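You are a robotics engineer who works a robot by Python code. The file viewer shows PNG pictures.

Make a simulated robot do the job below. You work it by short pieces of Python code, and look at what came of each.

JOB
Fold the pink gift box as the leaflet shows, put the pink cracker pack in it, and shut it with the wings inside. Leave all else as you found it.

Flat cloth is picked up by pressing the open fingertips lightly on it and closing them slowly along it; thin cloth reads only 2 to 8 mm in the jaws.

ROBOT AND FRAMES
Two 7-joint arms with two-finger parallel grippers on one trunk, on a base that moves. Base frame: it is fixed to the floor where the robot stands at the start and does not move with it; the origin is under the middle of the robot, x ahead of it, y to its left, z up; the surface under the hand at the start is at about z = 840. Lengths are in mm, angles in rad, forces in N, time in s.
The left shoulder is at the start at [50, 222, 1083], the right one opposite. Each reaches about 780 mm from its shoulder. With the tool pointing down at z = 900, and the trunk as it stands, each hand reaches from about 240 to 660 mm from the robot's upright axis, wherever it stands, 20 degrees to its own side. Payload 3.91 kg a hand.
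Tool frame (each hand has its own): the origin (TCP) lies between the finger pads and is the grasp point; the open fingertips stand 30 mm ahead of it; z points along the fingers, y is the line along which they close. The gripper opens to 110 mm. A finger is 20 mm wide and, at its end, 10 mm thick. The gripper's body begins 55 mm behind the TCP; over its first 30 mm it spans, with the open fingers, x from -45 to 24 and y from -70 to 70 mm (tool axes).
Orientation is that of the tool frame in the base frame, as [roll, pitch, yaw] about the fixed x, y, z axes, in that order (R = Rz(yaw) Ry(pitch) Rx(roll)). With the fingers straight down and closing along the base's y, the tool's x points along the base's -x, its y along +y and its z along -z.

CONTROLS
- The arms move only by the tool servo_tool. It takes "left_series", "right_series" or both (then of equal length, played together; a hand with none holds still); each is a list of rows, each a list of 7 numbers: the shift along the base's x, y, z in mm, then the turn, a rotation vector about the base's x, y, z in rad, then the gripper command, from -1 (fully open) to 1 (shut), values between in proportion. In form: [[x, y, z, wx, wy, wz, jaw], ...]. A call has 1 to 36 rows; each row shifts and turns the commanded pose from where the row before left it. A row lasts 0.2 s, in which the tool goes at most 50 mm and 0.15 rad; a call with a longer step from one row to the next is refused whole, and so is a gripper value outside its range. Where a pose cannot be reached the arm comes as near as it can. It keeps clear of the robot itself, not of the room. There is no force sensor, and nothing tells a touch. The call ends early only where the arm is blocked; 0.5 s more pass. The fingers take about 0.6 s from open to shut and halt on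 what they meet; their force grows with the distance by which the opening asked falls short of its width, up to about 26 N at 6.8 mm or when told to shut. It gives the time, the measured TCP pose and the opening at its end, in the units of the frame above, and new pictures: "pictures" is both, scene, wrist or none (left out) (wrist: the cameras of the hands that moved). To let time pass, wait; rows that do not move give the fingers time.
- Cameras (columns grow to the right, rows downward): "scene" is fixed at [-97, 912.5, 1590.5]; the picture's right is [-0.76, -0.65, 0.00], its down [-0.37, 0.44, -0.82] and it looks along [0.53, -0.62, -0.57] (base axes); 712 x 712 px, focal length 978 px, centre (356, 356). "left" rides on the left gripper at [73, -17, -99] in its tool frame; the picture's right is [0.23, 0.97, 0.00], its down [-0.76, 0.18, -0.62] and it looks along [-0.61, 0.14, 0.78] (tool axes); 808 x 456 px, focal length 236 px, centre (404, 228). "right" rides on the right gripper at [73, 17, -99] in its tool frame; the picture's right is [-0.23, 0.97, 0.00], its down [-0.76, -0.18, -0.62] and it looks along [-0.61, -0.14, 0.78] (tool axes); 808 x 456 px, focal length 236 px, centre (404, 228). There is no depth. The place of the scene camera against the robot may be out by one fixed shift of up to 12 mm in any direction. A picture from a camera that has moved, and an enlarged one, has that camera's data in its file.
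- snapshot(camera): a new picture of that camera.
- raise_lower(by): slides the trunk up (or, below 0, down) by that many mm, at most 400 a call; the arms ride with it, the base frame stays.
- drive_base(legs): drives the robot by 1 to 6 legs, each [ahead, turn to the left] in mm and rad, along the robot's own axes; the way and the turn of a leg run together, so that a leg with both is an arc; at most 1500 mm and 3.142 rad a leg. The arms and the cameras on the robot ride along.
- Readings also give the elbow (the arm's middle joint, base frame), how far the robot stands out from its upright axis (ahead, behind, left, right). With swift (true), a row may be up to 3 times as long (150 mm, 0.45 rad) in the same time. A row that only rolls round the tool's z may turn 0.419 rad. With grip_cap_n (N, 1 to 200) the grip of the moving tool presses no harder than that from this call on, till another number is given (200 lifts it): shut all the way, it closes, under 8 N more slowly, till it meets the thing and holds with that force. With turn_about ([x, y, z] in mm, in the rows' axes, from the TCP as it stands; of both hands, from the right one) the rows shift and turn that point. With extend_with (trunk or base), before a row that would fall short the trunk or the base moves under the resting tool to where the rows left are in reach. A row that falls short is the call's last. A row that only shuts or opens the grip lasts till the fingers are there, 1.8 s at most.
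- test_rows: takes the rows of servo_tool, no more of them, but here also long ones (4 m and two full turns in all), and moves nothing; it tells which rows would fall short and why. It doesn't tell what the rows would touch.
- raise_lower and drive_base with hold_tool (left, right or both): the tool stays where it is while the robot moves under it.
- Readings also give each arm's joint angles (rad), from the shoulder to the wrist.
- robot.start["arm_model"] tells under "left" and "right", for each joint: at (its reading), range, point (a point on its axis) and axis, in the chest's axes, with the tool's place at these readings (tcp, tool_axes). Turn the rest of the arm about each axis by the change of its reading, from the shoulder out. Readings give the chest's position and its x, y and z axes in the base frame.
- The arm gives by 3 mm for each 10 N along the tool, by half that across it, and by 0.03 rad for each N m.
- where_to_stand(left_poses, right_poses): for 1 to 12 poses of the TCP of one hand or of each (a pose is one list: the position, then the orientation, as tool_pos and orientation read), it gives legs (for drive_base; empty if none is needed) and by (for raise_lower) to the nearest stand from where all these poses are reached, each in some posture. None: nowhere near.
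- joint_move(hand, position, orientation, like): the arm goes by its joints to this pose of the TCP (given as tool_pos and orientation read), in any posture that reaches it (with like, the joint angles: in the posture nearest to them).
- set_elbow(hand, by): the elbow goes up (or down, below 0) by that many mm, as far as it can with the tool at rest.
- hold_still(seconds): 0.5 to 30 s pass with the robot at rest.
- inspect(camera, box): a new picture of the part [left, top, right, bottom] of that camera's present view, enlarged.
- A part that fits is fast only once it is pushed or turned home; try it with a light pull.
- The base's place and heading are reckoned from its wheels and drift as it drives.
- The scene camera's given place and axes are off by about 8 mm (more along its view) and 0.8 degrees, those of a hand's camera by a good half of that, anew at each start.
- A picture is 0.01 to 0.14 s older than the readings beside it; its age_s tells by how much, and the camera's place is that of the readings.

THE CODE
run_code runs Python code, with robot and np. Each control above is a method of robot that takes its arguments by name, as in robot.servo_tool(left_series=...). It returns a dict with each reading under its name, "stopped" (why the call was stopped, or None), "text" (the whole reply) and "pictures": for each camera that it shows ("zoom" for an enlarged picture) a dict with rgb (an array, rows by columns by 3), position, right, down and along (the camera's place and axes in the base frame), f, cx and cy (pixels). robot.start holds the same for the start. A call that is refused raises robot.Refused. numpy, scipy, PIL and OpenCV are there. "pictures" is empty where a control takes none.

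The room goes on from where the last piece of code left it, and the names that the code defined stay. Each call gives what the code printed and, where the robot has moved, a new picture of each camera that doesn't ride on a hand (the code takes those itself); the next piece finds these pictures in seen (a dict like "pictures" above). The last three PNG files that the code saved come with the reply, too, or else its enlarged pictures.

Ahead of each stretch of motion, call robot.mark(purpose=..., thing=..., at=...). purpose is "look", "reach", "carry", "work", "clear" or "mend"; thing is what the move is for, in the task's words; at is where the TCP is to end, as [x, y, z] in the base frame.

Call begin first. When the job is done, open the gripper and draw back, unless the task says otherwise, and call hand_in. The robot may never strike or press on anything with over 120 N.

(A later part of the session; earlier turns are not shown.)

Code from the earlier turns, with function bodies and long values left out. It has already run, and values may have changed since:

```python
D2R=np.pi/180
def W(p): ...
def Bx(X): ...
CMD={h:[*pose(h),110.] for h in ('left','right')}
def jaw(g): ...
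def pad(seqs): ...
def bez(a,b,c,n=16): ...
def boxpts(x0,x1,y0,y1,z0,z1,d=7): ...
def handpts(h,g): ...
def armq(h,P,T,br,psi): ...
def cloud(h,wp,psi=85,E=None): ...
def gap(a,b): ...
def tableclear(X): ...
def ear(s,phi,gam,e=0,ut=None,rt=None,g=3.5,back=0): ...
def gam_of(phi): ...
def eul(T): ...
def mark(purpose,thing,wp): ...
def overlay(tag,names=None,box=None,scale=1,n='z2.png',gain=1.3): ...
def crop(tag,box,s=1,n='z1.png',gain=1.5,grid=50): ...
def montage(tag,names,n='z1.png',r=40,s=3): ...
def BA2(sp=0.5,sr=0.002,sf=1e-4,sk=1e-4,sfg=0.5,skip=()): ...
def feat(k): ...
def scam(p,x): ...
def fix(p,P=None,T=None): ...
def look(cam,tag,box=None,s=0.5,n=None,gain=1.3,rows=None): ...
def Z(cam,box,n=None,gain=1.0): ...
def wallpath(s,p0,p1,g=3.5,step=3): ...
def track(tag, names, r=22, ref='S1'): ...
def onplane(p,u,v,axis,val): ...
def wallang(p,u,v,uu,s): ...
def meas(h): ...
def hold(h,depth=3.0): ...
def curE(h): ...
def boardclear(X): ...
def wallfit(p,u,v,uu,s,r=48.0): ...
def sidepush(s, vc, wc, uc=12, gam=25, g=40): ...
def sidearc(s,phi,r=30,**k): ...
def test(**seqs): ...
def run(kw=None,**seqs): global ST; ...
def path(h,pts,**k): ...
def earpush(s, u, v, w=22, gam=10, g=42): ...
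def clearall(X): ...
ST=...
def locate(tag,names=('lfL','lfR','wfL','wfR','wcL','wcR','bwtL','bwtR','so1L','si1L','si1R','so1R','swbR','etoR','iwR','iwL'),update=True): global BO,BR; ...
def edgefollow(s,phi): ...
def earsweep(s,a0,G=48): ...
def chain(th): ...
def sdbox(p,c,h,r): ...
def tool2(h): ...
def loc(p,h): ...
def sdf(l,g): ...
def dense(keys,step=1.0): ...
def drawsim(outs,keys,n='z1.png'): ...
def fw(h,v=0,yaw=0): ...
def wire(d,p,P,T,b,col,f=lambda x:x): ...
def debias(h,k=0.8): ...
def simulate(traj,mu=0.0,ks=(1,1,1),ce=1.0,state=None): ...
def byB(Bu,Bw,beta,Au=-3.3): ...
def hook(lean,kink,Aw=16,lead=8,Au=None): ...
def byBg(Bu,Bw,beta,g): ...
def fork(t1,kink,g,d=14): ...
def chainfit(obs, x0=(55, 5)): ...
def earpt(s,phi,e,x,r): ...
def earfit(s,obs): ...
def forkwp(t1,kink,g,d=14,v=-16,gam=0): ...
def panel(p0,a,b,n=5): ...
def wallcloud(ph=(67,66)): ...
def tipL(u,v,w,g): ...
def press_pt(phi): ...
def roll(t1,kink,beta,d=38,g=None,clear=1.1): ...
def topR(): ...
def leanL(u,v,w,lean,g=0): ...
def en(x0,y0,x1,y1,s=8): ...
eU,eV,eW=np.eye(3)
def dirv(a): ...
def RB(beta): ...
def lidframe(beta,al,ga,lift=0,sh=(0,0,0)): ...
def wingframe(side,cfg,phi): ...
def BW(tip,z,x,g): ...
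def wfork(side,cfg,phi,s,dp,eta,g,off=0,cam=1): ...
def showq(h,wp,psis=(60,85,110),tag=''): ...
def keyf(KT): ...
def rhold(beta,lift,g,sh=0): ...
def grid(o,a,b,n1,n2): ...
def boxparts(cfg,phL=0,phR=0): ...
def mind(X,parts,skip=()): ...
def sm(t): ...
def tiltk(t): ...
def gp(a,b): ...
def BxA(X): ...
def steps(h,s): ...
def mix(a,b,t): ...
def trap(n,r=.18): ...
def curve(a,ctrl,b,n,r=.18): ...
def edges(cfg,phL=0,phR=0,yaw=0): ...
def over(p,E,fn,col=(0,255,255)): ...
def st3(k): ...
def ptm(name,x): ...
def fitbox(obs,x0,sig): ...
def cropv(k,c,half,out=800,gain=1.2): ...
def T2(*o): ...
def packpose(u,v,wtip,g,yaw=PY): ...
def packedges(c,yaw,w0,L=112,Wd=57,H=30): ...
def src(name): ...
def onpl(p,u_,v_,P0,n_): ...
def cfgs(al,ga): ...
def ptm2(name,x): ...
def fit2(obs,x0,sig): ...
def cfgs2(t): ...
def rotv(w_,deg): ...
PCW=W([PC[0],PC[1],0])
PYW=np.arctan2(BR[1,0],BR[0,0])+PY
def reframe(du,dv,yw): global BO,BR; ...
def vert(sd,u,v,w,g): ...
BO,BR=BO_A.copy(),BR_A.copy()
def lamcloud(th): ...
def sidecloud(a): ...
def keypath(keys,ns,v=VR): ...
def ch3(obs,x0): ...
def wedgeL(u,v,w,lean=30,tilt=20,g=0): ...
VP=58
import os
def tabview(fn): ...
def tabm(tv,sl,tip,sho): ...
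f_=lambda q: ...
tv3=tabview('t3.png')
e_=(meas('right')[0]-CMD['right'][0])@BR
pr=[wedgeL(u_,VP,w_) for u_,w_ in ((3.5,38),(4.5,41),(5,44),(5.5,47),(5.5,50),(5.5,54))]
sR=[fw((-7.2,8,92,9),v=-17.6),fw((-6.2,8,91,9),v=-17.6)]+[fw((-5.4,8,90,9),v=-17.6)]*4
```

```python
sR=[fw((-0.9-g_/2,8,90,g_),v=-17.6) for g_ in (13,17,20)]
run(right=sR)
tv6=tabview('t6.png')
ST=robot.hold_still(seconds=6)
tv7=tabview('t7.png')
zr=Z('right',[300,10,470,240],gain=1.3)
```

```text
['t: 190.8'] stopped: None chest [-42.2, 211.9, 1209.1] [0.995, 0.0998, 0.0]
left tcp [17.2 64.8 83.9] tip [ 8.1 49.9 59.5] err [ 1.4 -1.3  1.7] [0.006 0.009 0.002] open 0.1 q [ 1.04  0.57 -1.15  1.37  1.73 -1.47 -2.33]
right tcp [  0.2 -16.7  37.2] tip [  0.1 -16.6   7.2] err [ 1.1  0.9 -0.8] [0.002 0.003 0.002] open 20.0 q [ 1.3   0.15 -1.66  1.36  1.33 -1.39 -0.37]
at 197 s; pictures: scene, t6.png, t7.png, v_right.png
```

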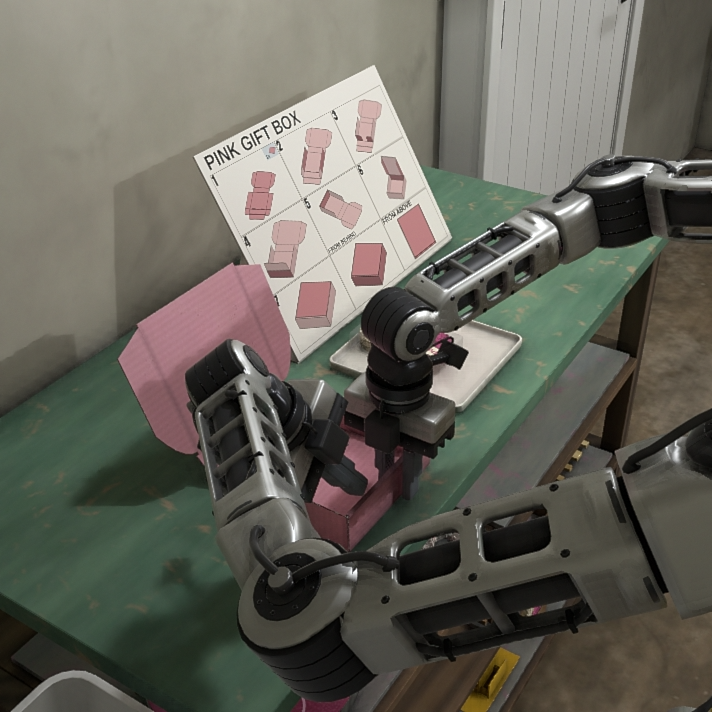

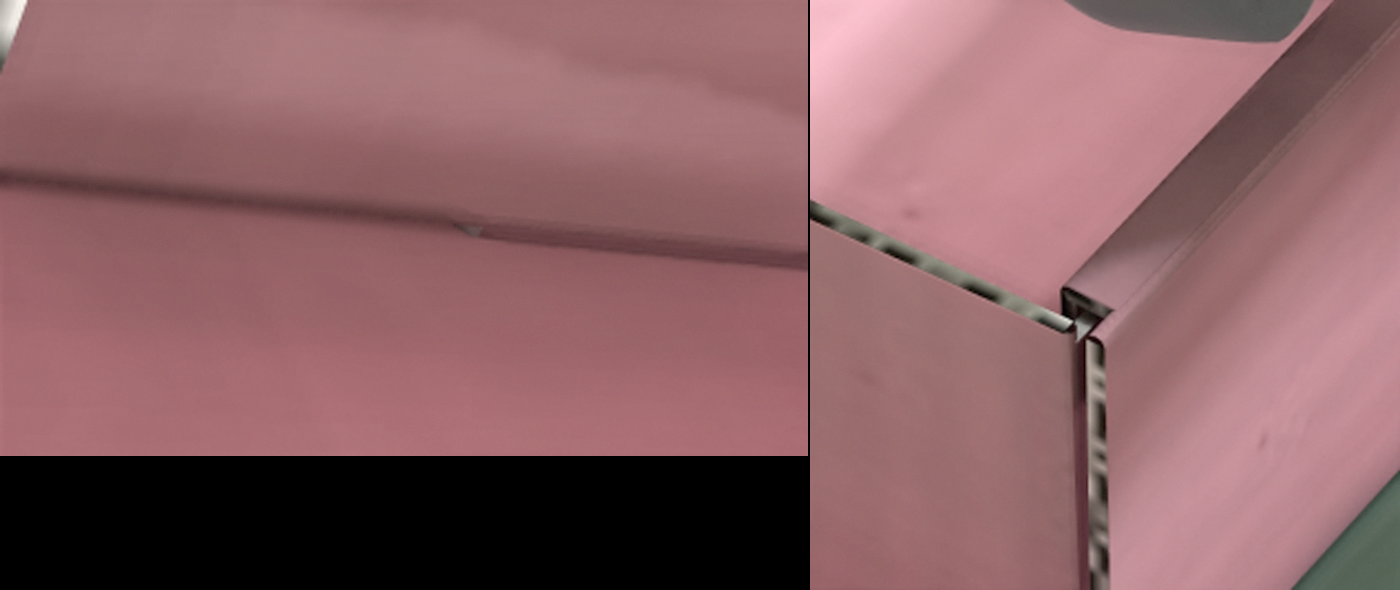

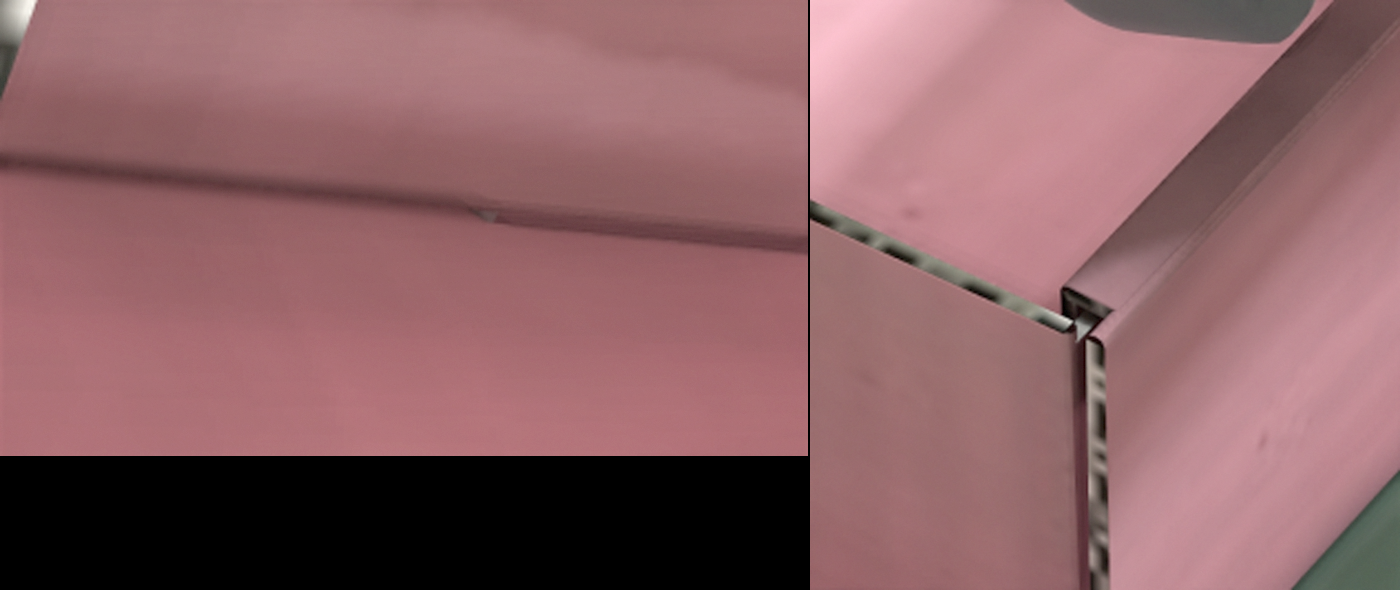

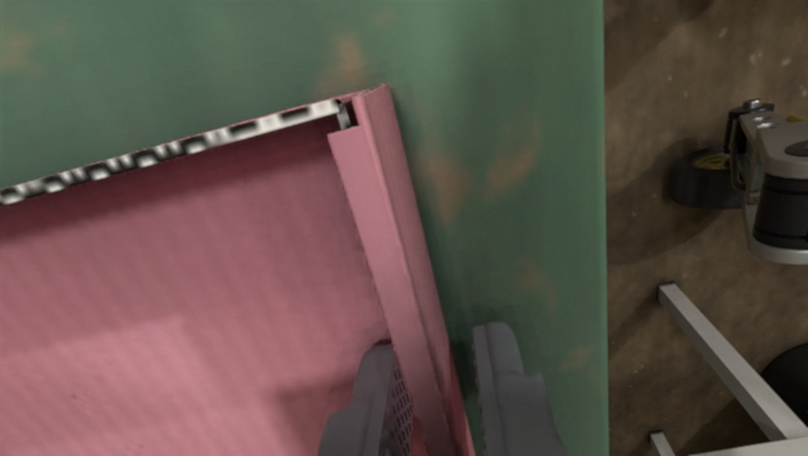

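```python
DR=-22
bp_=boxparts((0,48.5,20,0,(DR,0,0))); bp0=boxparts((0,48.5,20))
PCn=Bx(PCW); PYn=PYW-np.arctan2(BR[1,0],BR[0,0]); print(PCn,PYn/D2R)
sR=[fw((-0.6-5,8,90,10),v=-17.6)]+[fw((-0.6-5+(DR-1.6)*t,8,90,10),v=-17.6) for t in (.12,.4,.7,.92,1)]
c1=fw((DR-0.6-11,11,90,22),v=-17.6); sR.append(c1)
hovP=packpose(PCn[0],PCn[1],44,67,PYn)
mv=curve(c1,[W([DR,-18,110]),W([DR,-70,150]),W([PCn[0]-10,PCn[1]+5,140])],hovP,14,r=.25)
for w_,g_ in zip(mv,(28,36,46,56,62)+(67,)*9): w_[2]=g_
sR+=mv
def hookL(u,v,w,tilt,g,eta=10):
    # (u,w): tip edge of the far pad
    t_=tilt*D2R; zz=np.array([np.sin(t_),0,-np.cos(t_)]); yf=np.array([np.cos(t_),0,np.sin(t_)]); e=eta*D2R
    return BW(np.array([u,v,w])-yf*g/2,zz*np.cos(e)-eV*np.sin(e),zz*np.sin(e)+eV*np.cos(e),g)
preH=hookL(278+DR,146,158,22,60); showq('left',preH)
sL=curve(CMD['left'],[W([20,110,150]),W([120,175,200])],preH,len(sR),r=.2)
print(steps('left',sL),steps('right',sR))
for i,(l,r) in enumerate(zip(sL,sR)):
    XL=cloud('left',l,psi=70); XR=cloud('right',r); P_=bp_ if i>3 else bp0; a=mind(XL,P_); b=mind(XR,P_); print(i,np.round(Bx(l[0])),min(a,key=a.get),min(a.values()),np.round(Bx(r[0])),min(b,key=b.get),min(b.values()),gp(XL,XR))
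test(left=sL,right=sR)
```

```text
[ 100.2561 -248.8435    0.    ] -3.5789077401671356
 tcp [217. 151. 174.] wr [147. 184. 348.] D532 [ 1.27  0.42 -0.99  1.01  1.07 -1.37 -1.11] m0.64 | [ 1.49  0.49 -1.47  1.01  1.43 -1.16 -1.04] m0.84 | [ 1.72  0.46 -1.96  1.01  1.81 -0.95 -1.05] m0.60
(16.0, 0.083) (36.7, 0.005)
0 [16. 69. 86.] front 8 [ -1. -18.  38.] front 0 19
1 [17. 73. 92.] front 14 [ -3. -18.  38.] front 2 25
2 [19. 78. 99.] sides 20 [-10. -18.  38.] front 1 31
3 [ 23.  85. 109.] sides 26 [-17. -18.  38.] front 1 32
4 [ 28.  93. 119.] sides 37 [-22. -18.  38.] front 0 36
5 [ 35. 101. 128.] sides 48 [-24. -18.  38.] front 2 46
6 [ 43. 109. 137.] sides 60 [-23. -18.  41.] front 6 58
7 [ 53. 117. 146.] sides 71 [-23. -18.  49.] front 9 72
8 [ 64. 124. 153.] sides 81 [-22. -20.  62.] front 13 88
9 [ 75. 131. 160.] sides 89 [-21. -26.  78.] front 19 107
10 [ 88. 137. 166.] sides 97 [-17. -38.  96.] front 26 130
11 [102. 143. 171.] wL 88 [-10. -56. 110.] front 35 153
12 [116. 148. 175.] wL 74 [ -0. -80. 120.] sides 42 177
13 [131. 151. 178.] wL 61 [  14. -108.  126.] front 49 205
14 [146. 154. 180.] wL 48 [  30. -139.  128.] front 66 235
15 [162. 156. 181.] wL 35 [  48. -171.  125.] sides 89 266
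16 [178. 156. 181.] wL 20 [  67. -201.  118.] sides 113 293
17 [192. 155. 179.] wL 14 [  83. -227.  106.] wR 118 315
18 [203. 154. 177.] wL 17 [  93. -241.   93.] wR 120 323
19 [212. 152. 176.] wL 20 [  98. -247.   82.] wR 121 325
20 [217. 151. 174.] wL 23 [ 100. -249.   74.] wR 119 324
every row is in reach
at 197 s; pictures: scene
```

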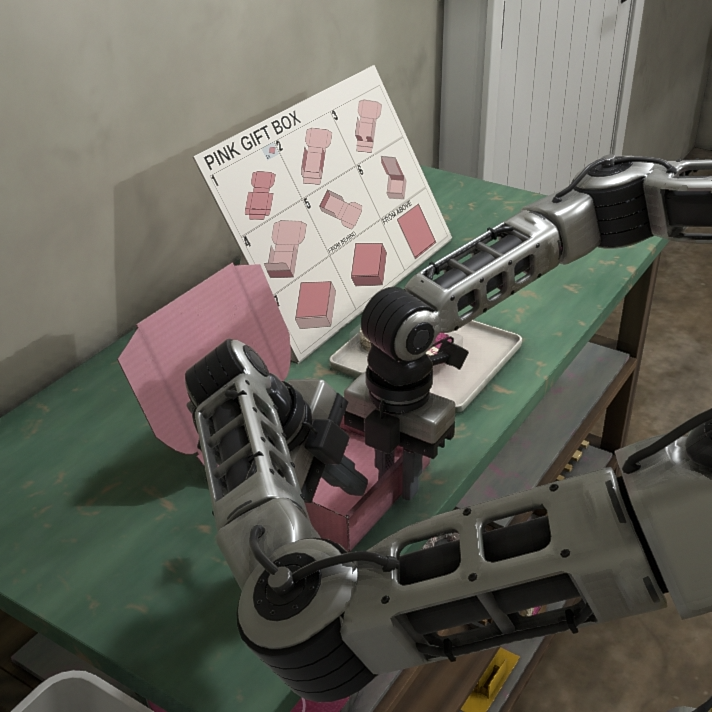

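```python
mark('reach','pink cracker pack',hovP)
run(left=sL,right=sR)
zl=Z('left',[100,20,620,310],gain=1.3); zr=Z('right',[254,60,554,300],gain=1.1); zs=Z('scene',[130,250,500,620],gain=1.2)
over(zr,packedges(PCn,PYn,1.5),'o_r.png'); os.remove('v_right.png')
```

```text
['t: 201.7'] stopped: None chest [-43.3, 211.2, 1210.4] [0.995, 0.0998, 0.0]
left tcp [218.4 150.5 175.2] tip [229.5 145.2 147.9] err [ 1.2 -0.7  1. ] [-0.005 -0.003  0.002] open 59.9 q [ 1.36  0.46 -1.18  1.    1.22 -1.28 -1.08]
right tcp [ 101.3 -249.1   72.1] tip [ 101.2 -249.1   42.1] err [ 1.1 -0.3 -1.9] [-0.001  0.004  0.001] open 67.4 q [ 1.37  0.54 -1.58  1.13  1.46 -1.4  -0.95]
at 202 s; pictures: scene, v_left.png, v_scene.png, o_r.png
```

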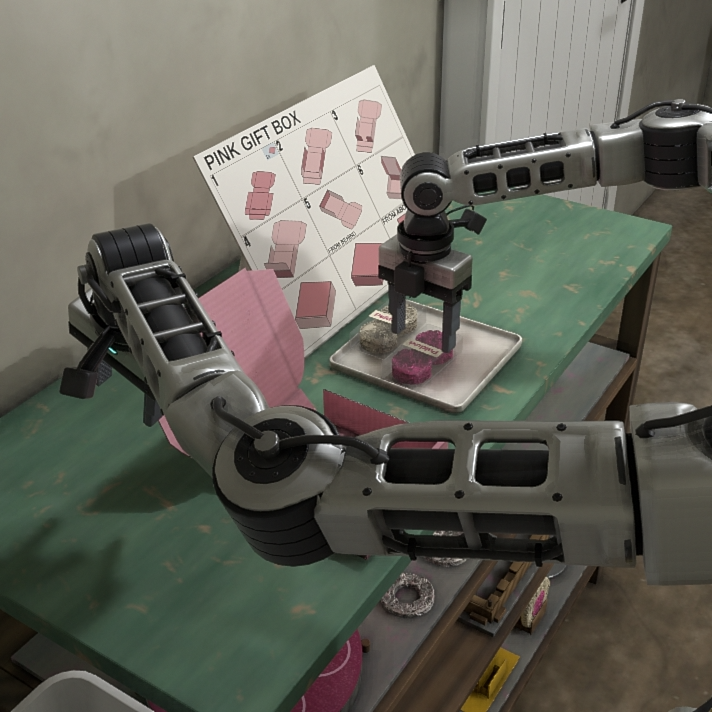

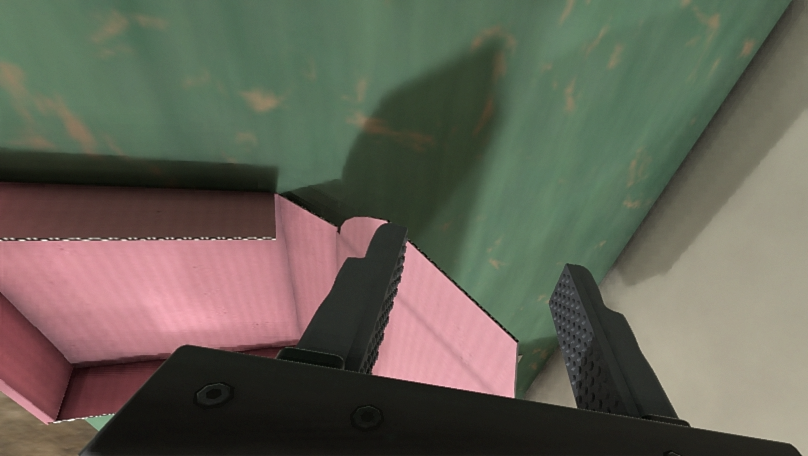

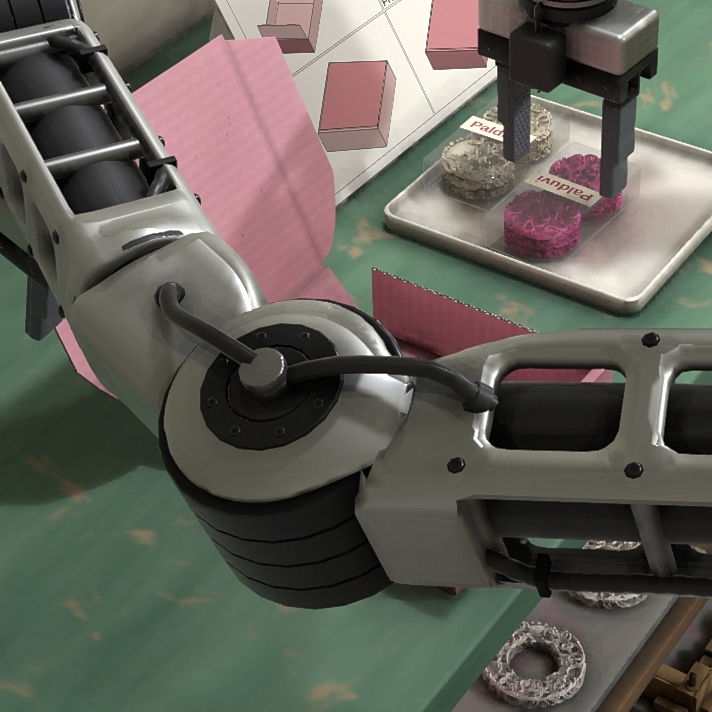

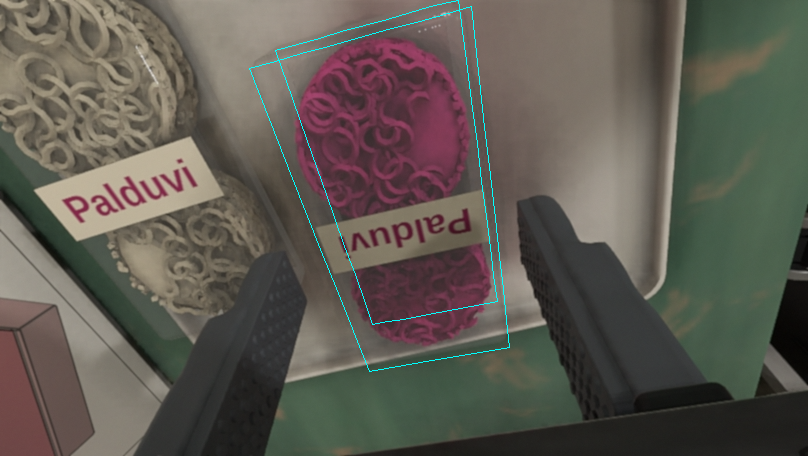

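```python
xb=fit2([(zs,'swtR',372,268),(zs,'lidR',219,36),(zs,'wcR',274,38),(zs,'h2R',327,268),(zl,'sbbL',276,193),(zl,'swtL',276,239),(zl,'h2L',339,229),(zl,'wcL',518,342),(zl,'ftR',49,424),(zs,'fbL',456,596)],[0,49,20,DR,0,0,0,0,88,88,0],[.2,10,10,10,10,5,3,5,5,5,.3])
reframe(xb[3],xb[4],xb[5]); cfgN=(0,xb[1],xb[2])
PCn=Bx(PCW); PYn=PYW-np.arctan2(BR[1,0],BR[0,0])
debias('right')
eb=np.array([-.8,0,0])
sR=[packpose(PCn[0]+eb[0],PCn[1],w_,67,PYn) for w_ in (36,25,15,9,7.5)]
run(right=sR)
g_=packpose(PCn[0]+eb[0],PCn[1],7.5,0,PYn)
run(kw=dict(grip_cap_n=9),right=[g_])
zr=Z('right',[254,60,554,300],gain=1.1)
```

```text
{'be': -0.1, 'al': 46.2, 'ga': 18.8, 'du': -21.0, 'dv': -1.9, 'yw': -0.8, 'phL': 1.2, 'phR': 0.9, 'sL': 89.0, 'sR': 89.4, 'dw': -0.2} res [-0.2 -0.4  0.1 -1.2 -0.1 -0.  -0.3 -1.2 -0.2  0.3  1.1 -0.3 -0.2 -1.1 -0.2 -0.7 -0.9  1.3  0.4  0.2]
['t: 203.2'] stopped: None chest [-43.3, 211.2, 1210.5] [0.995, 0.0998, 0.0]
left tcp [237.3 154.5 175.4] tip [248.6 149.4 148.1] err [ 1.3 -0.4  1.2] [-0.005 -0.003  0.002] open 59.9 q [ 1.36  0.46 -1.18  1.    1.22 -1.28 -1.08]
right tcp [ 123.3 -246.8   37.7] tip [ 123.2 -246.9    7.7] err [-0.6 -0.1  0.2] [-0.001  0.004  0.001] open 67.4 q [ 1.31  0.51 -1.59  1.08  1.44 -1.34 -0.96]
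['t: 204.5'] stopped: None chest [-43.3, 211.2, 1210.5] [0.995, 0.0998, 0.0]
left tcp [237.3 154.4 175.4] tip [248.5 149.2 148.1] err [ 1.3 -0.5  1.2] [-0.007 -0.003  0.002] open 59.9 q [ 1.36  0.46 -1.18  1.    1.22 -1.28 -1.08]
right tcp [ 123.2 -246.9   37.8] tip [ 123.1 -247.     7.8] err [-0.7 -0.2  0.3] [-0.001  0.004 -0.001] open 57.5 q [ 1.31  0.51 -1.59  1.08  1.44 -1.34 -0.96]
at 205 s; pictures: scene, v_right.png
```

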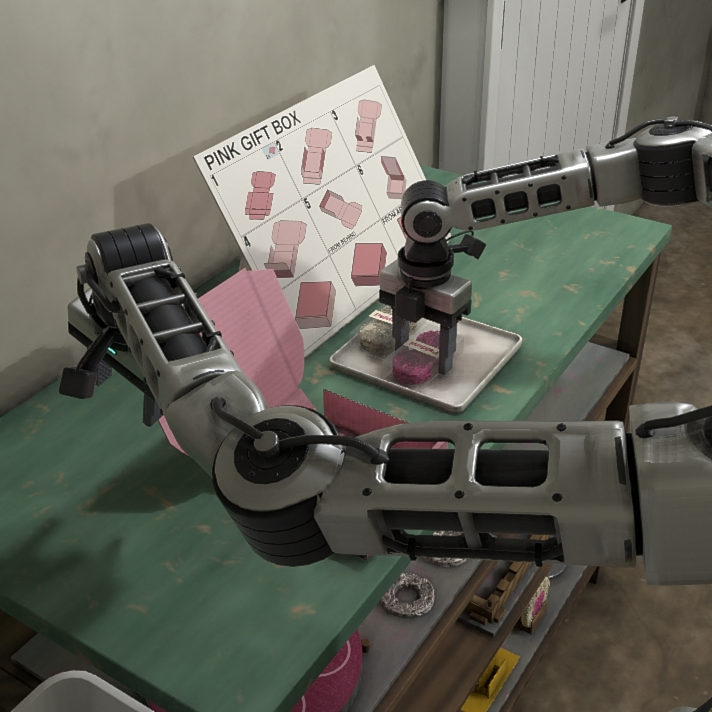

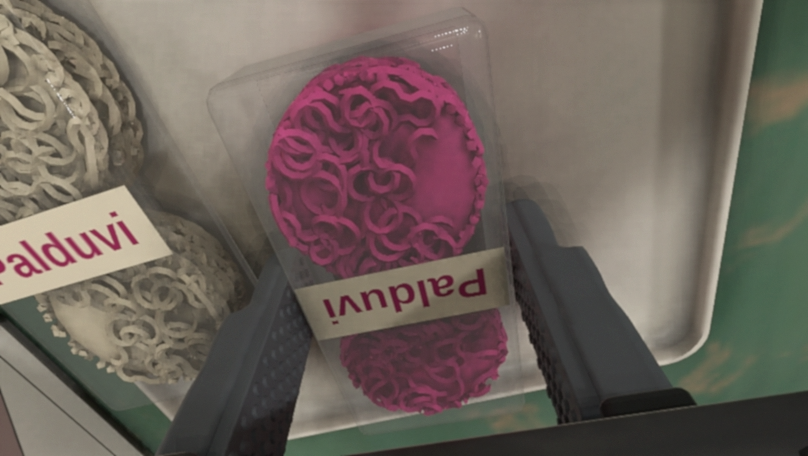

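```python
c=CMD['right']; plc=packpose(84,0,14,0,0)
sR=curve(c,[W([PCn[0]-2,PCn[1],150]),W([100,-120,140]),W([84,8,175])],plc,17,r=.2)+[packpose(84,0,w_,0,0) for w_ in (9,6.5,5.3)]
bp_=boxparts(cfgN)
def packcloud(w_):
    T=w_[1]; X=boxpts(-56,56,-29,29,6,36.5,4); return w_[0]+X@T.T
for w_ in sR: print(np.round(Bx(w_[0])),mind(packcloud(w_),bp_,skip=('wL','lid')),min(mind(cloud('right',w_),bp_,skip=('base',)).values()))
print(steps('right',sR)); test(right=sR)
```

```text
[ 124. -246.   48.] {'base': 106, 'sides': 105, 'front': 140, 'back': 110, 'wR': 102} 114
[ 123. -244.   64.] {'base': 106, 'sides': 103, 'front': 138, 'back': 110, 'wR': 99} 115
[ 122. -237.   82.] {'base': 106, 'sides': 96, 'front': 132, 'back': 109, 'wR': 94} 114
[ 119. -223.  100.] {'base': 104, 'sides': 84, 'front': 121, 'back': 104, 'wR': 87} 110
[ 116. -205.  115.] {'base': 101, 'sides': 71, 'front': 110, 'back': 98, 'wR': 82} 105
[ 112. -183.  125.] {'base': 98, 'sides': 59, 'front': 99, 'back': 94, 'wR': 81} 101
[ 108. -159.  133.] {'base': 98, 'sides': 52, 'front': 92, 'back': 93, 'wR': 87} 85
[ 104. -133.  138.] {'base': 101, 'sides': 53, 'front': 89, 'back': 97, 'wR': 93} 71
[ 100. -107.  139.] {'base': 103, 'sides': 55, 'front': 86, 'back': 102, 'wR': 98} 63
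[ 96. -82. 138.] {'base': 102, 'sides': 54, 'front': 82, 'back': 104, 'wR': 101} 60
[ 93. -58. 134.] {'base': 98, 'sides': 50, 'front': 77, 'back': 104, 'wR': 103} 58
[ 90. -37. 126.] {'base': 89, 'sides': 41, 'front': 69, 'back': 100, 'wR': 103} 60
[ 87. -19. 113.] {'base': 76, 'sides': 29, 'front': 60, 'back': 93, 'wR': 100} 64
[85. -7. 94.] {'base': 58, 'sides': 23, 'front': 52, 'back': 82, 'wR': 97} 69
[84. -1. 74.] {'base': 38, 'sides': 26, 'front': 51, 'back': 70, 'wR': 97} 68
[84.  0. 56.] {'base': 20, 'sides': 27, 'front': 50, 'back': 62, 'wR': 97} 65
[84. -0. 44.] {'base': 8, 'sides': 28, 'front': 51, 'back': 60, 'wR': 97} 55
[84. -0. 39.] {'base': 3, 'sides': 28, 'front': 51, 'back': 59, 'wR': 97} 50
[84. -0. 36.] {'base': 0, 'sides': 28, 'front': 50, 'back': 59, 'wR': 97} 48
[84. -0. 35.] {'base': 1, 'sides': 28, 'front': 51, 'back': 59, 'wR': 97} 47
(26.4, 0.003)
every row is in reach
at 205 s; pictures: scene
```

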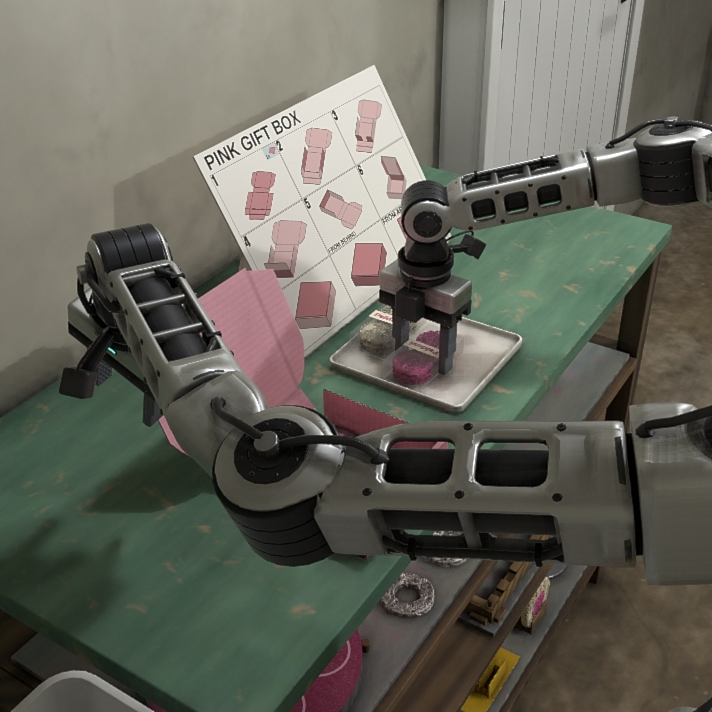

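```python
sR=curve(c,[W([PCn[0]-2,PCn[1],130]),W([100,-120,120]),W([84,10,160])],plc,16,r=.2)+[packpose(84,0,w_,0,0) for w_ in (9,6.5,5.3)]
print([mind(packcloud(w_),bp_)['sides'] for w_ in sR])
mark('carry','pink cracker pack',sR[-1])
run(right=sR)
zl=Z('left',[40,20,620,340],gain=1.3); zr=Z('right',[154,30,654,330],gain=1.1)
```

```text
[105, 102, 94, 78, 61, 44, 35, 38, 39, 37, 32, 22, 20, 26, 27, 28, 28, 28, 28]
['t: 208.5'] stopped: None chest [-42.4, 212.6, 1214.1] [0.995, 0.0998, 0.0]
left tcp [237.3 154.3 175. ] tip [248.5 149.2 147.7] err [ 1.3 -0.6  0.8] [-0.005 -0.003  0.002] open 59.9 q [ 1.35  0.46 -1.18  1.    1.22 -1.28 -1.08]
right tcp [85.8  0.  34.3] tip [85.9 -0.   4.3] err [ 1.8  0.  -1. ] [-0.002 -0.003 -0.001] open 57.5 q [ 1.29 -0.04 -1.63  0.91  1.38 -1.36 -0.62]
at 209 s; pictures: scene, v_left.png, v_right.png
```

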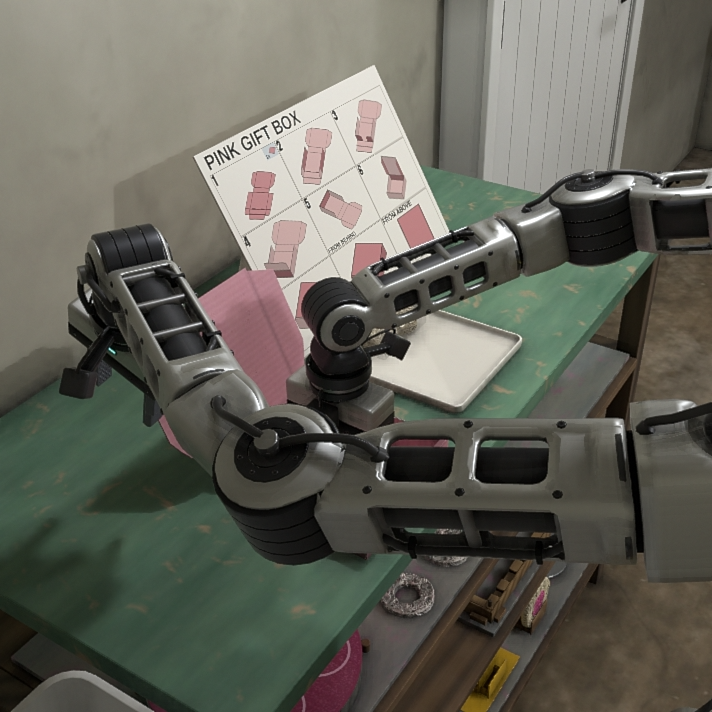

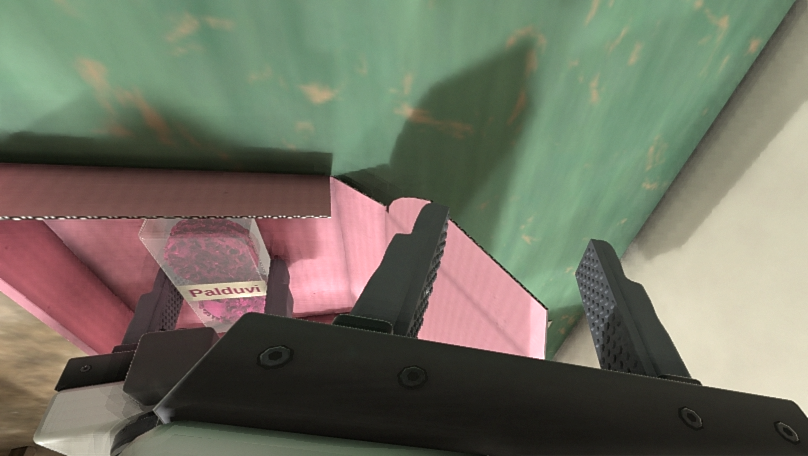

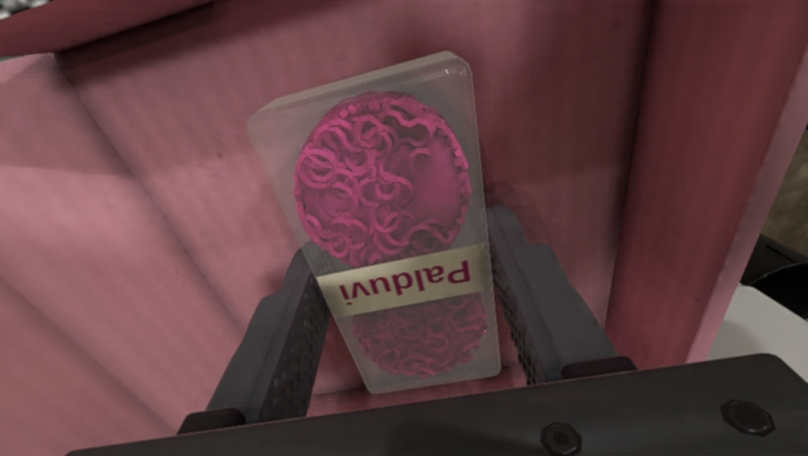

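```python
def hookcfg(al,ga,ell,tilt,g,back=0,v=103.5,s=153):
    h1,h2,es,n=lidframe(0,al,ga); C=h2+s*es-0.85*n; t_=tilt*D2R; zz=np.array([np.sin(t_),0,-np.cos(t_)]); yf=np.array([np.cos(t_),0,np.sin(t_)])
    tp=C+ell*zz+back*yf; return hookL(tp[0],v,tp[2],tilt,g)
a0,g0_=cfgN[1:]; a1,g1_=75,23
e1=hookcfg(a0,g0_,24,22,62,back=9)
sL=curve(CMD['left'],[hookcfg(a0,g0_,22,22,62,back=10,v=140)[0]],e1,5,r=.3); cf=[(0,a0,g0_)]*5
for t in trap(10,.25):
    al,ga=a0+(a1-a0)*t,g0_+(g1_-g0_)*t
    sL.append(hookcfg(al,ga,24+6*t,22-14*t,60-52*t,back=3*(1-t)**3)); cf.append((0,al,ga))
hold2=wfork(1,(0,a1,g1_),0,123,23,10,.3)
sL+=[[mix(sL[-1],hold2,.6)[0],hold2[1],3.5],hold2,hold2]; cf+=[(0,a1,g1_)]*3
pr_=packpose(84.5,0,3.3,0,0); XR=cloud('right',pr_)
for w_,c_ in zip(sL,cf): X=cloud('left',w_,psi=70); print(np.round(Bx(w_[0]),1),round(w_[2]),mind(X,boxparts(c_),skip=('base','front','sides','wR','back')),gp(X,XR),mind(XR,boxparts(c_))['lid'])
print(steps('left',sL)); test(left=sL)
```

```text
[239.  152.1 173.6] 60 {'lid': 58, 'wL': 20} 102 80
[243.8 143.9 172.6] 61 {'lid': 51, 'wL': 16} 98 80
[247.  132.3 171.5] 61 {'lid': 40, 'wL': 14} 91 80
[248.5 117.4 170.4] 62 {'lid': 26, 'wL': 10} 81 80
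[248.7 108.7 169.8] 62 {'lid': 17, 'wL': 8} 75 80
[240.1 108.7 170.9] 57 {'lid': 17, 'wL': 2} 71 78
[233.1 108.7 175.7] 53 {'lid': 17, 'wL': 1} 68 75
[223.1 108.7 181.9] 47 {'lid': 17, 'wL': 2} 64 70
[212.9 108.7 187. ] 40 {'lid': 17, 'wL': 2} 59 65
[202.7 108.7 191.2] 34 {'lid': 17, 'wL': 2} 53 60
[192.4 108.7 194.3] 28 {'lid': 16, 'wL': 2} 48 54
[182.  108.7 196.4] 21 {'lid': 15, 'wL': 2} 45 48
[171.7 108.7 197.3] 15 {'lid': 14, 'wL': 2} 41 39
[164.5 108.7 197.3] 11 {'lid': 14, 'wL': 1} 39 33
[160.3 108.7 197.1] 8 {'lid': 13, 'wL': 1} 37 29
[162.2 108.6 197.4] 4 {'lid': 13, 'wL': 1} 38 29
[163.5 108.6 197.5] 0 {'lid': 13, 'wL': 0} 39 29
[163.5 108.6 197.5] 0 {'lid': 13, 'wL': 0} 39 29
(15.0, 0.03)
every row is in reach
at 209 s; pictures: scene
```

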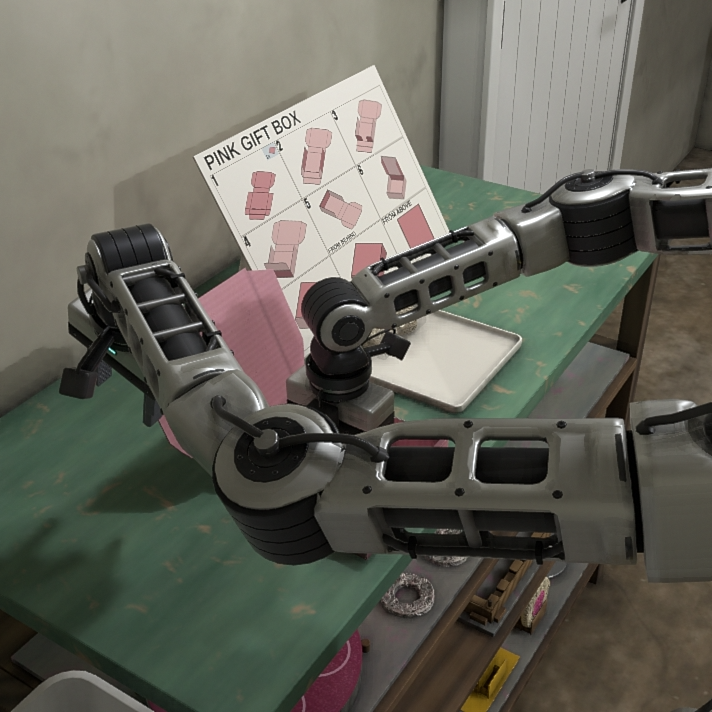

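```python
mark('reach','left wing of the pink gift box',sL[4])
run(left=sL[:5],right=[packpose(84.3,0,4.3,0,0),packpose(84.3,0,3.3,0,0)])
zl=Z('left',[40,20,620,340],gain=1.3)
```

```text
['t: 210.4'] stopped: None chest [-42.6, 212.7, 1214.1] [0.995, 0.0998, 0.0003]
left tcp [250.7 107.7 170.7] tip [261.7 102.2 143.3] err [ 2.  -1.1  0.9] [-0.007  0.003 -0.001] open 61.9 q [ 1.37  0.3  -1.19  0.84  1.19 -1.25 -1.09]
right tcp [84.4 -0.1 34.9] tip [84.4 -0.1  4.9] err [ 0.1 -0.1  1.6] [-0.001 -0.001 -0.001] open 57.5 q [ 1.29 -0.04 -1.63  0.92  1.38 -1.36 -0.62]
at 210 s; pictures: scene, v_left.png
```

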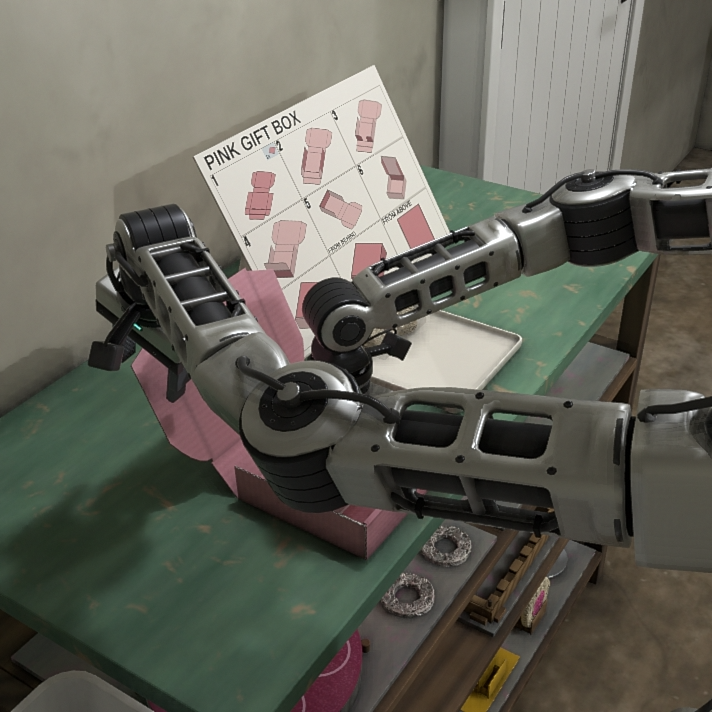

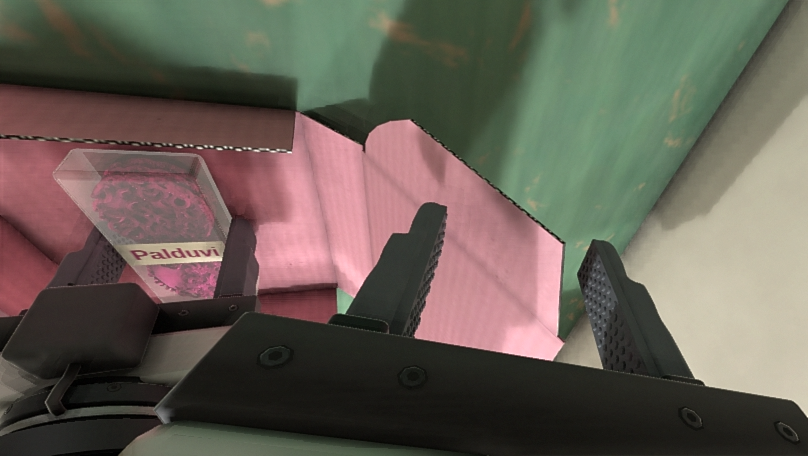

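```python
debias('left')
mark('work','lid of the pink gift box',sL[-1])
run(left=sL[5:])
zl=Z('left',[200,40,560,290],gain=1.3); zs=Z('scene',[230,250,430,470],gain=1.3)
cfg=(0,a1,g1_); over(zl,edges(cfg),'o_l.png'); over(zs,edges(cfg),'o_s.png'); os.remove('v_left.png'); os.remove('v_scene.png')
```

```text
['t: 213.1'] stopped: None chest [-43.3, 210.5, 1209.5] [0.995, 0.0997, 0.0003]
left tcp [163.  109.5 198.4] tip [167.1 104.1 169.2] err [-0.4  0.9  0.9] [-0.006  0.002  0.004] open 1.4 q [ 1.4   0.46 -1.2   1.19  1.36 -1.56 -0.87]
right tcp [84.2 -0.3 34.9] tip [84.2 -0.3  4.9] err [-0.1 -0.3  1.6] [-0.001 -0.001 -0.001] open 57.5 q [ 1.31 -0.04 -1.66  0.92  1.4  -1.36 -0.61]
at 213 s; pictures: scene, o_l.png, o_s.png
```

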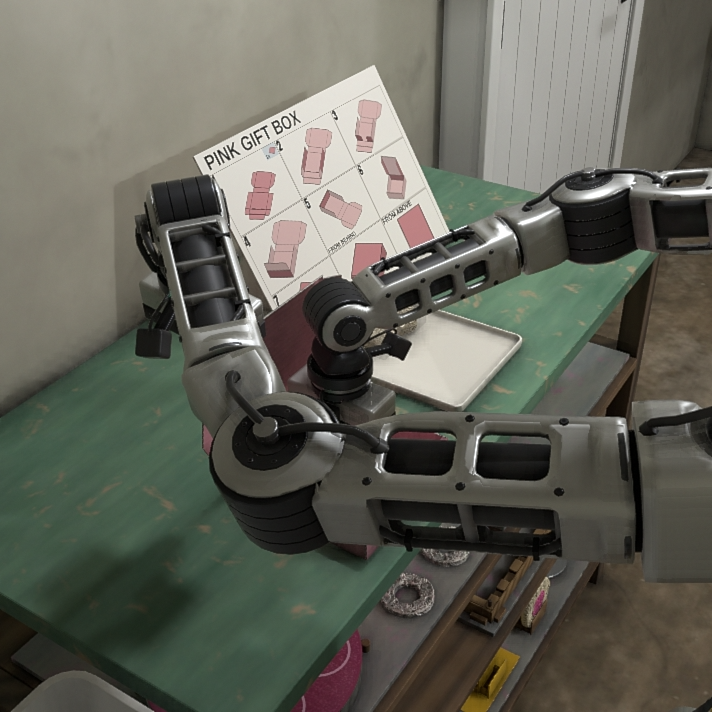

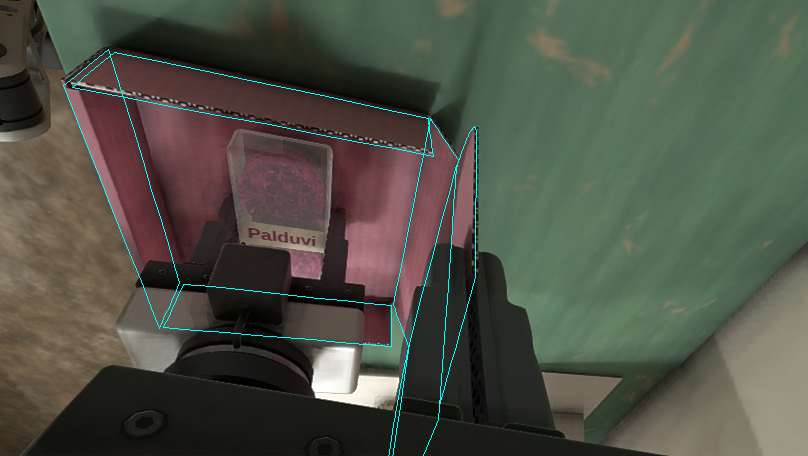

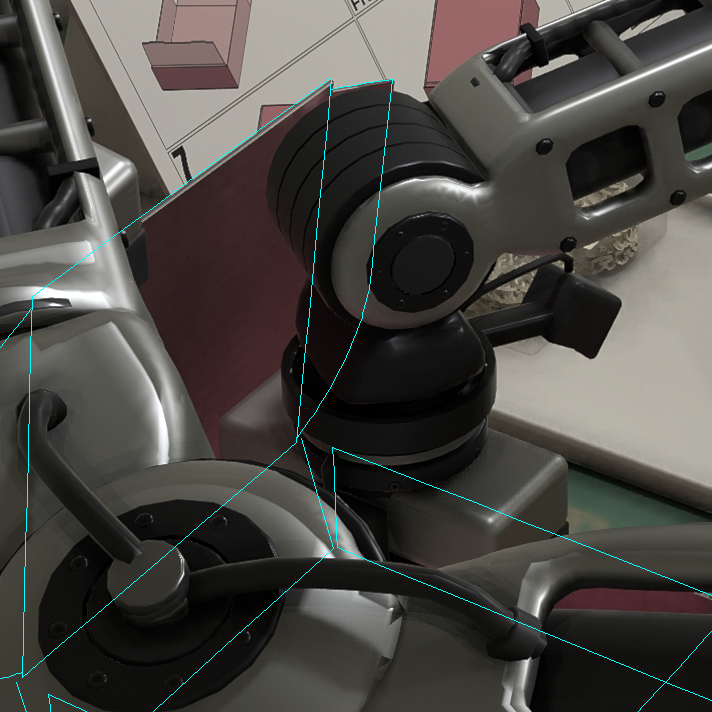

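```python
cfgH=(0,75,23); bp_=boxparts(cfgH); XL=cloud('left',meas('left'),E=curE('left'))
c=CMD['right']; o1=packpose(84.3,0,5.5,68,0); o2=packpose(84.3,0,12,72,0)
side=wfork(-1,cfgH,0,125,66,10,26); holdR=wfork(-1,cfgH,0,123,23,10,.3)
mv=curve(o2,[W([84,0,140]),W([85,-120,180]),W([135,-175,200])],side,14,r=.22)
for w_,g_ in zip(mv,(72,72,72,68,62,56,50,44,38,34,30,28,26,26)): w_[2]=g_
sR=[packpose(84.3,0,4.5,62,0),o1,o2]+mv
for w_ in sR: X=cloud('right',w_); a=mind(X,bp_); print(np.round(Bx(w_[0])),min(a,key=a.get),min(a.values()),gp(X,XL))
print(steps('right',sR)); showq('right',side); showq('right',holdR); test(right=sR+[wfork(-1,cfgH,0,123,23,10,20)])
```

```text
[84. -0. 34.] base 5 40
[84. -0. 35.] base 6 39
[84. -0. 42.] base 12 38
[84. -1. 54.] base 24 39
[84. -5. 73.] lid 25 45
[ 85. -15.  96.] lid 22 57
[ 87. -33. 119.] lid 20 76
[ 90. -54. 138.] lid 17 92
[ 95. -76. 154.] lid 11 115
[102. -98. 168.] lid 17 137
[ 111. -118.  178.] wR 18 158
[ 121. -135.  186.] wR 11 175
[ 132. -148.  193.] wR 14 189
[ 143. -155.  197.] wR 20 197
[ 153. -156.  199.] wR 21 199
[ 159. -154.  199.] wR 20 198
[ 163. -152.  200.] wR 20 196
(29.0, 0.019)
 tcp [ 163. -152.  200.] wr [ 137. -185.  385.] D520 [ 1.33  0.33 -1.02  1.1   1.2  -1.65 -0.96] m0.35 | [ 1.55  0.4  -1.47  1.1   1.57 -1.43 -0.91] m0.58 | [ 1.79  0.37 -1.94  1.1   1.95 -1.2  -0.96] m0.63
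 tcp [ 163. -109.  198.] wr [ 137. -142.  383.] D527 [ 1.34  0.23 -1.04  1.05  1.17 -1.64 -0.9 ] m0.37 | [ 1.55  0.29 -1.48  1.05  1.55 -1.42 -0.86] m0.59 | [ 1.77  0.26 -1.92  1.05  1.94 -1.2  -0.9 ] m0.65
every row is in reach
at 213 s; pictures: scene
```

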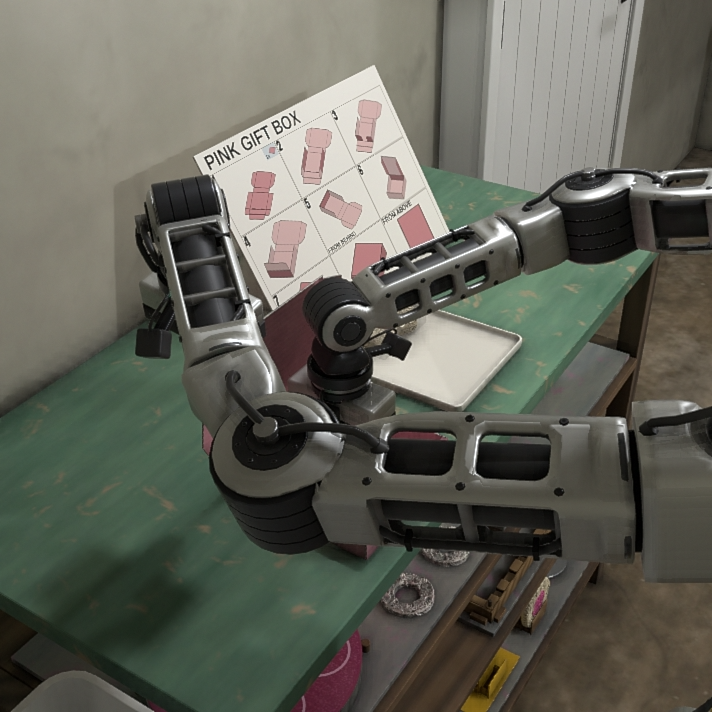

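```python
mv=curve(o2,[W([82,0,140]),W([70,-120,180]),W([128,-180,200])],side,14,r=.22)
for w_,g_ in zip(mv,(72,72,72,68,62,56,50,44,38,34,30,28,26,26)): w_[2]=g_
sR=[packpose(84.3,0,4.5,62,0),o1,o2]+mv
mark('reach','right wing of the pink gift box',side)
run(kw=dict(grip_cap_n=200),right=sR)
zl=Z('left',[200,40,560,290],gain=1.3); zr=Z('right',[250,80,610,330],gain=1.3)
over(zl,edges(cfgH),'o_l.png'); over(zr,edges(cfgH),'o_r.png'); os.remove('v_left.png'); os.remove('v_right.png')
```

```text
['t: 217.0'] stopped: None chest [-42.1, 211.4, 1206.2] [0.995, 0.0998, 0.0]
left tcp [163.5 109.9 198.3] tip [167.6 104.5 169.1] err [0.  1.2 0.8] [-0.007  0.     0.004] open 1.1 q [ 1.4   0.46 -1.2   1.19  1.36 -1.57 -0.87]
right tcp [ 163.  -151.7  199.8] tip [ 167.2 -146.6  170.5] err [-0.1 -0.1  0.3] [-0.002 -0.001 -0.004] open 25.8 q [ 1.55  0.4  -1.46  1.1   1.56 -1.44 -0.91]
at 217 s; pictures: scene, o_l.png, o_r.png
```

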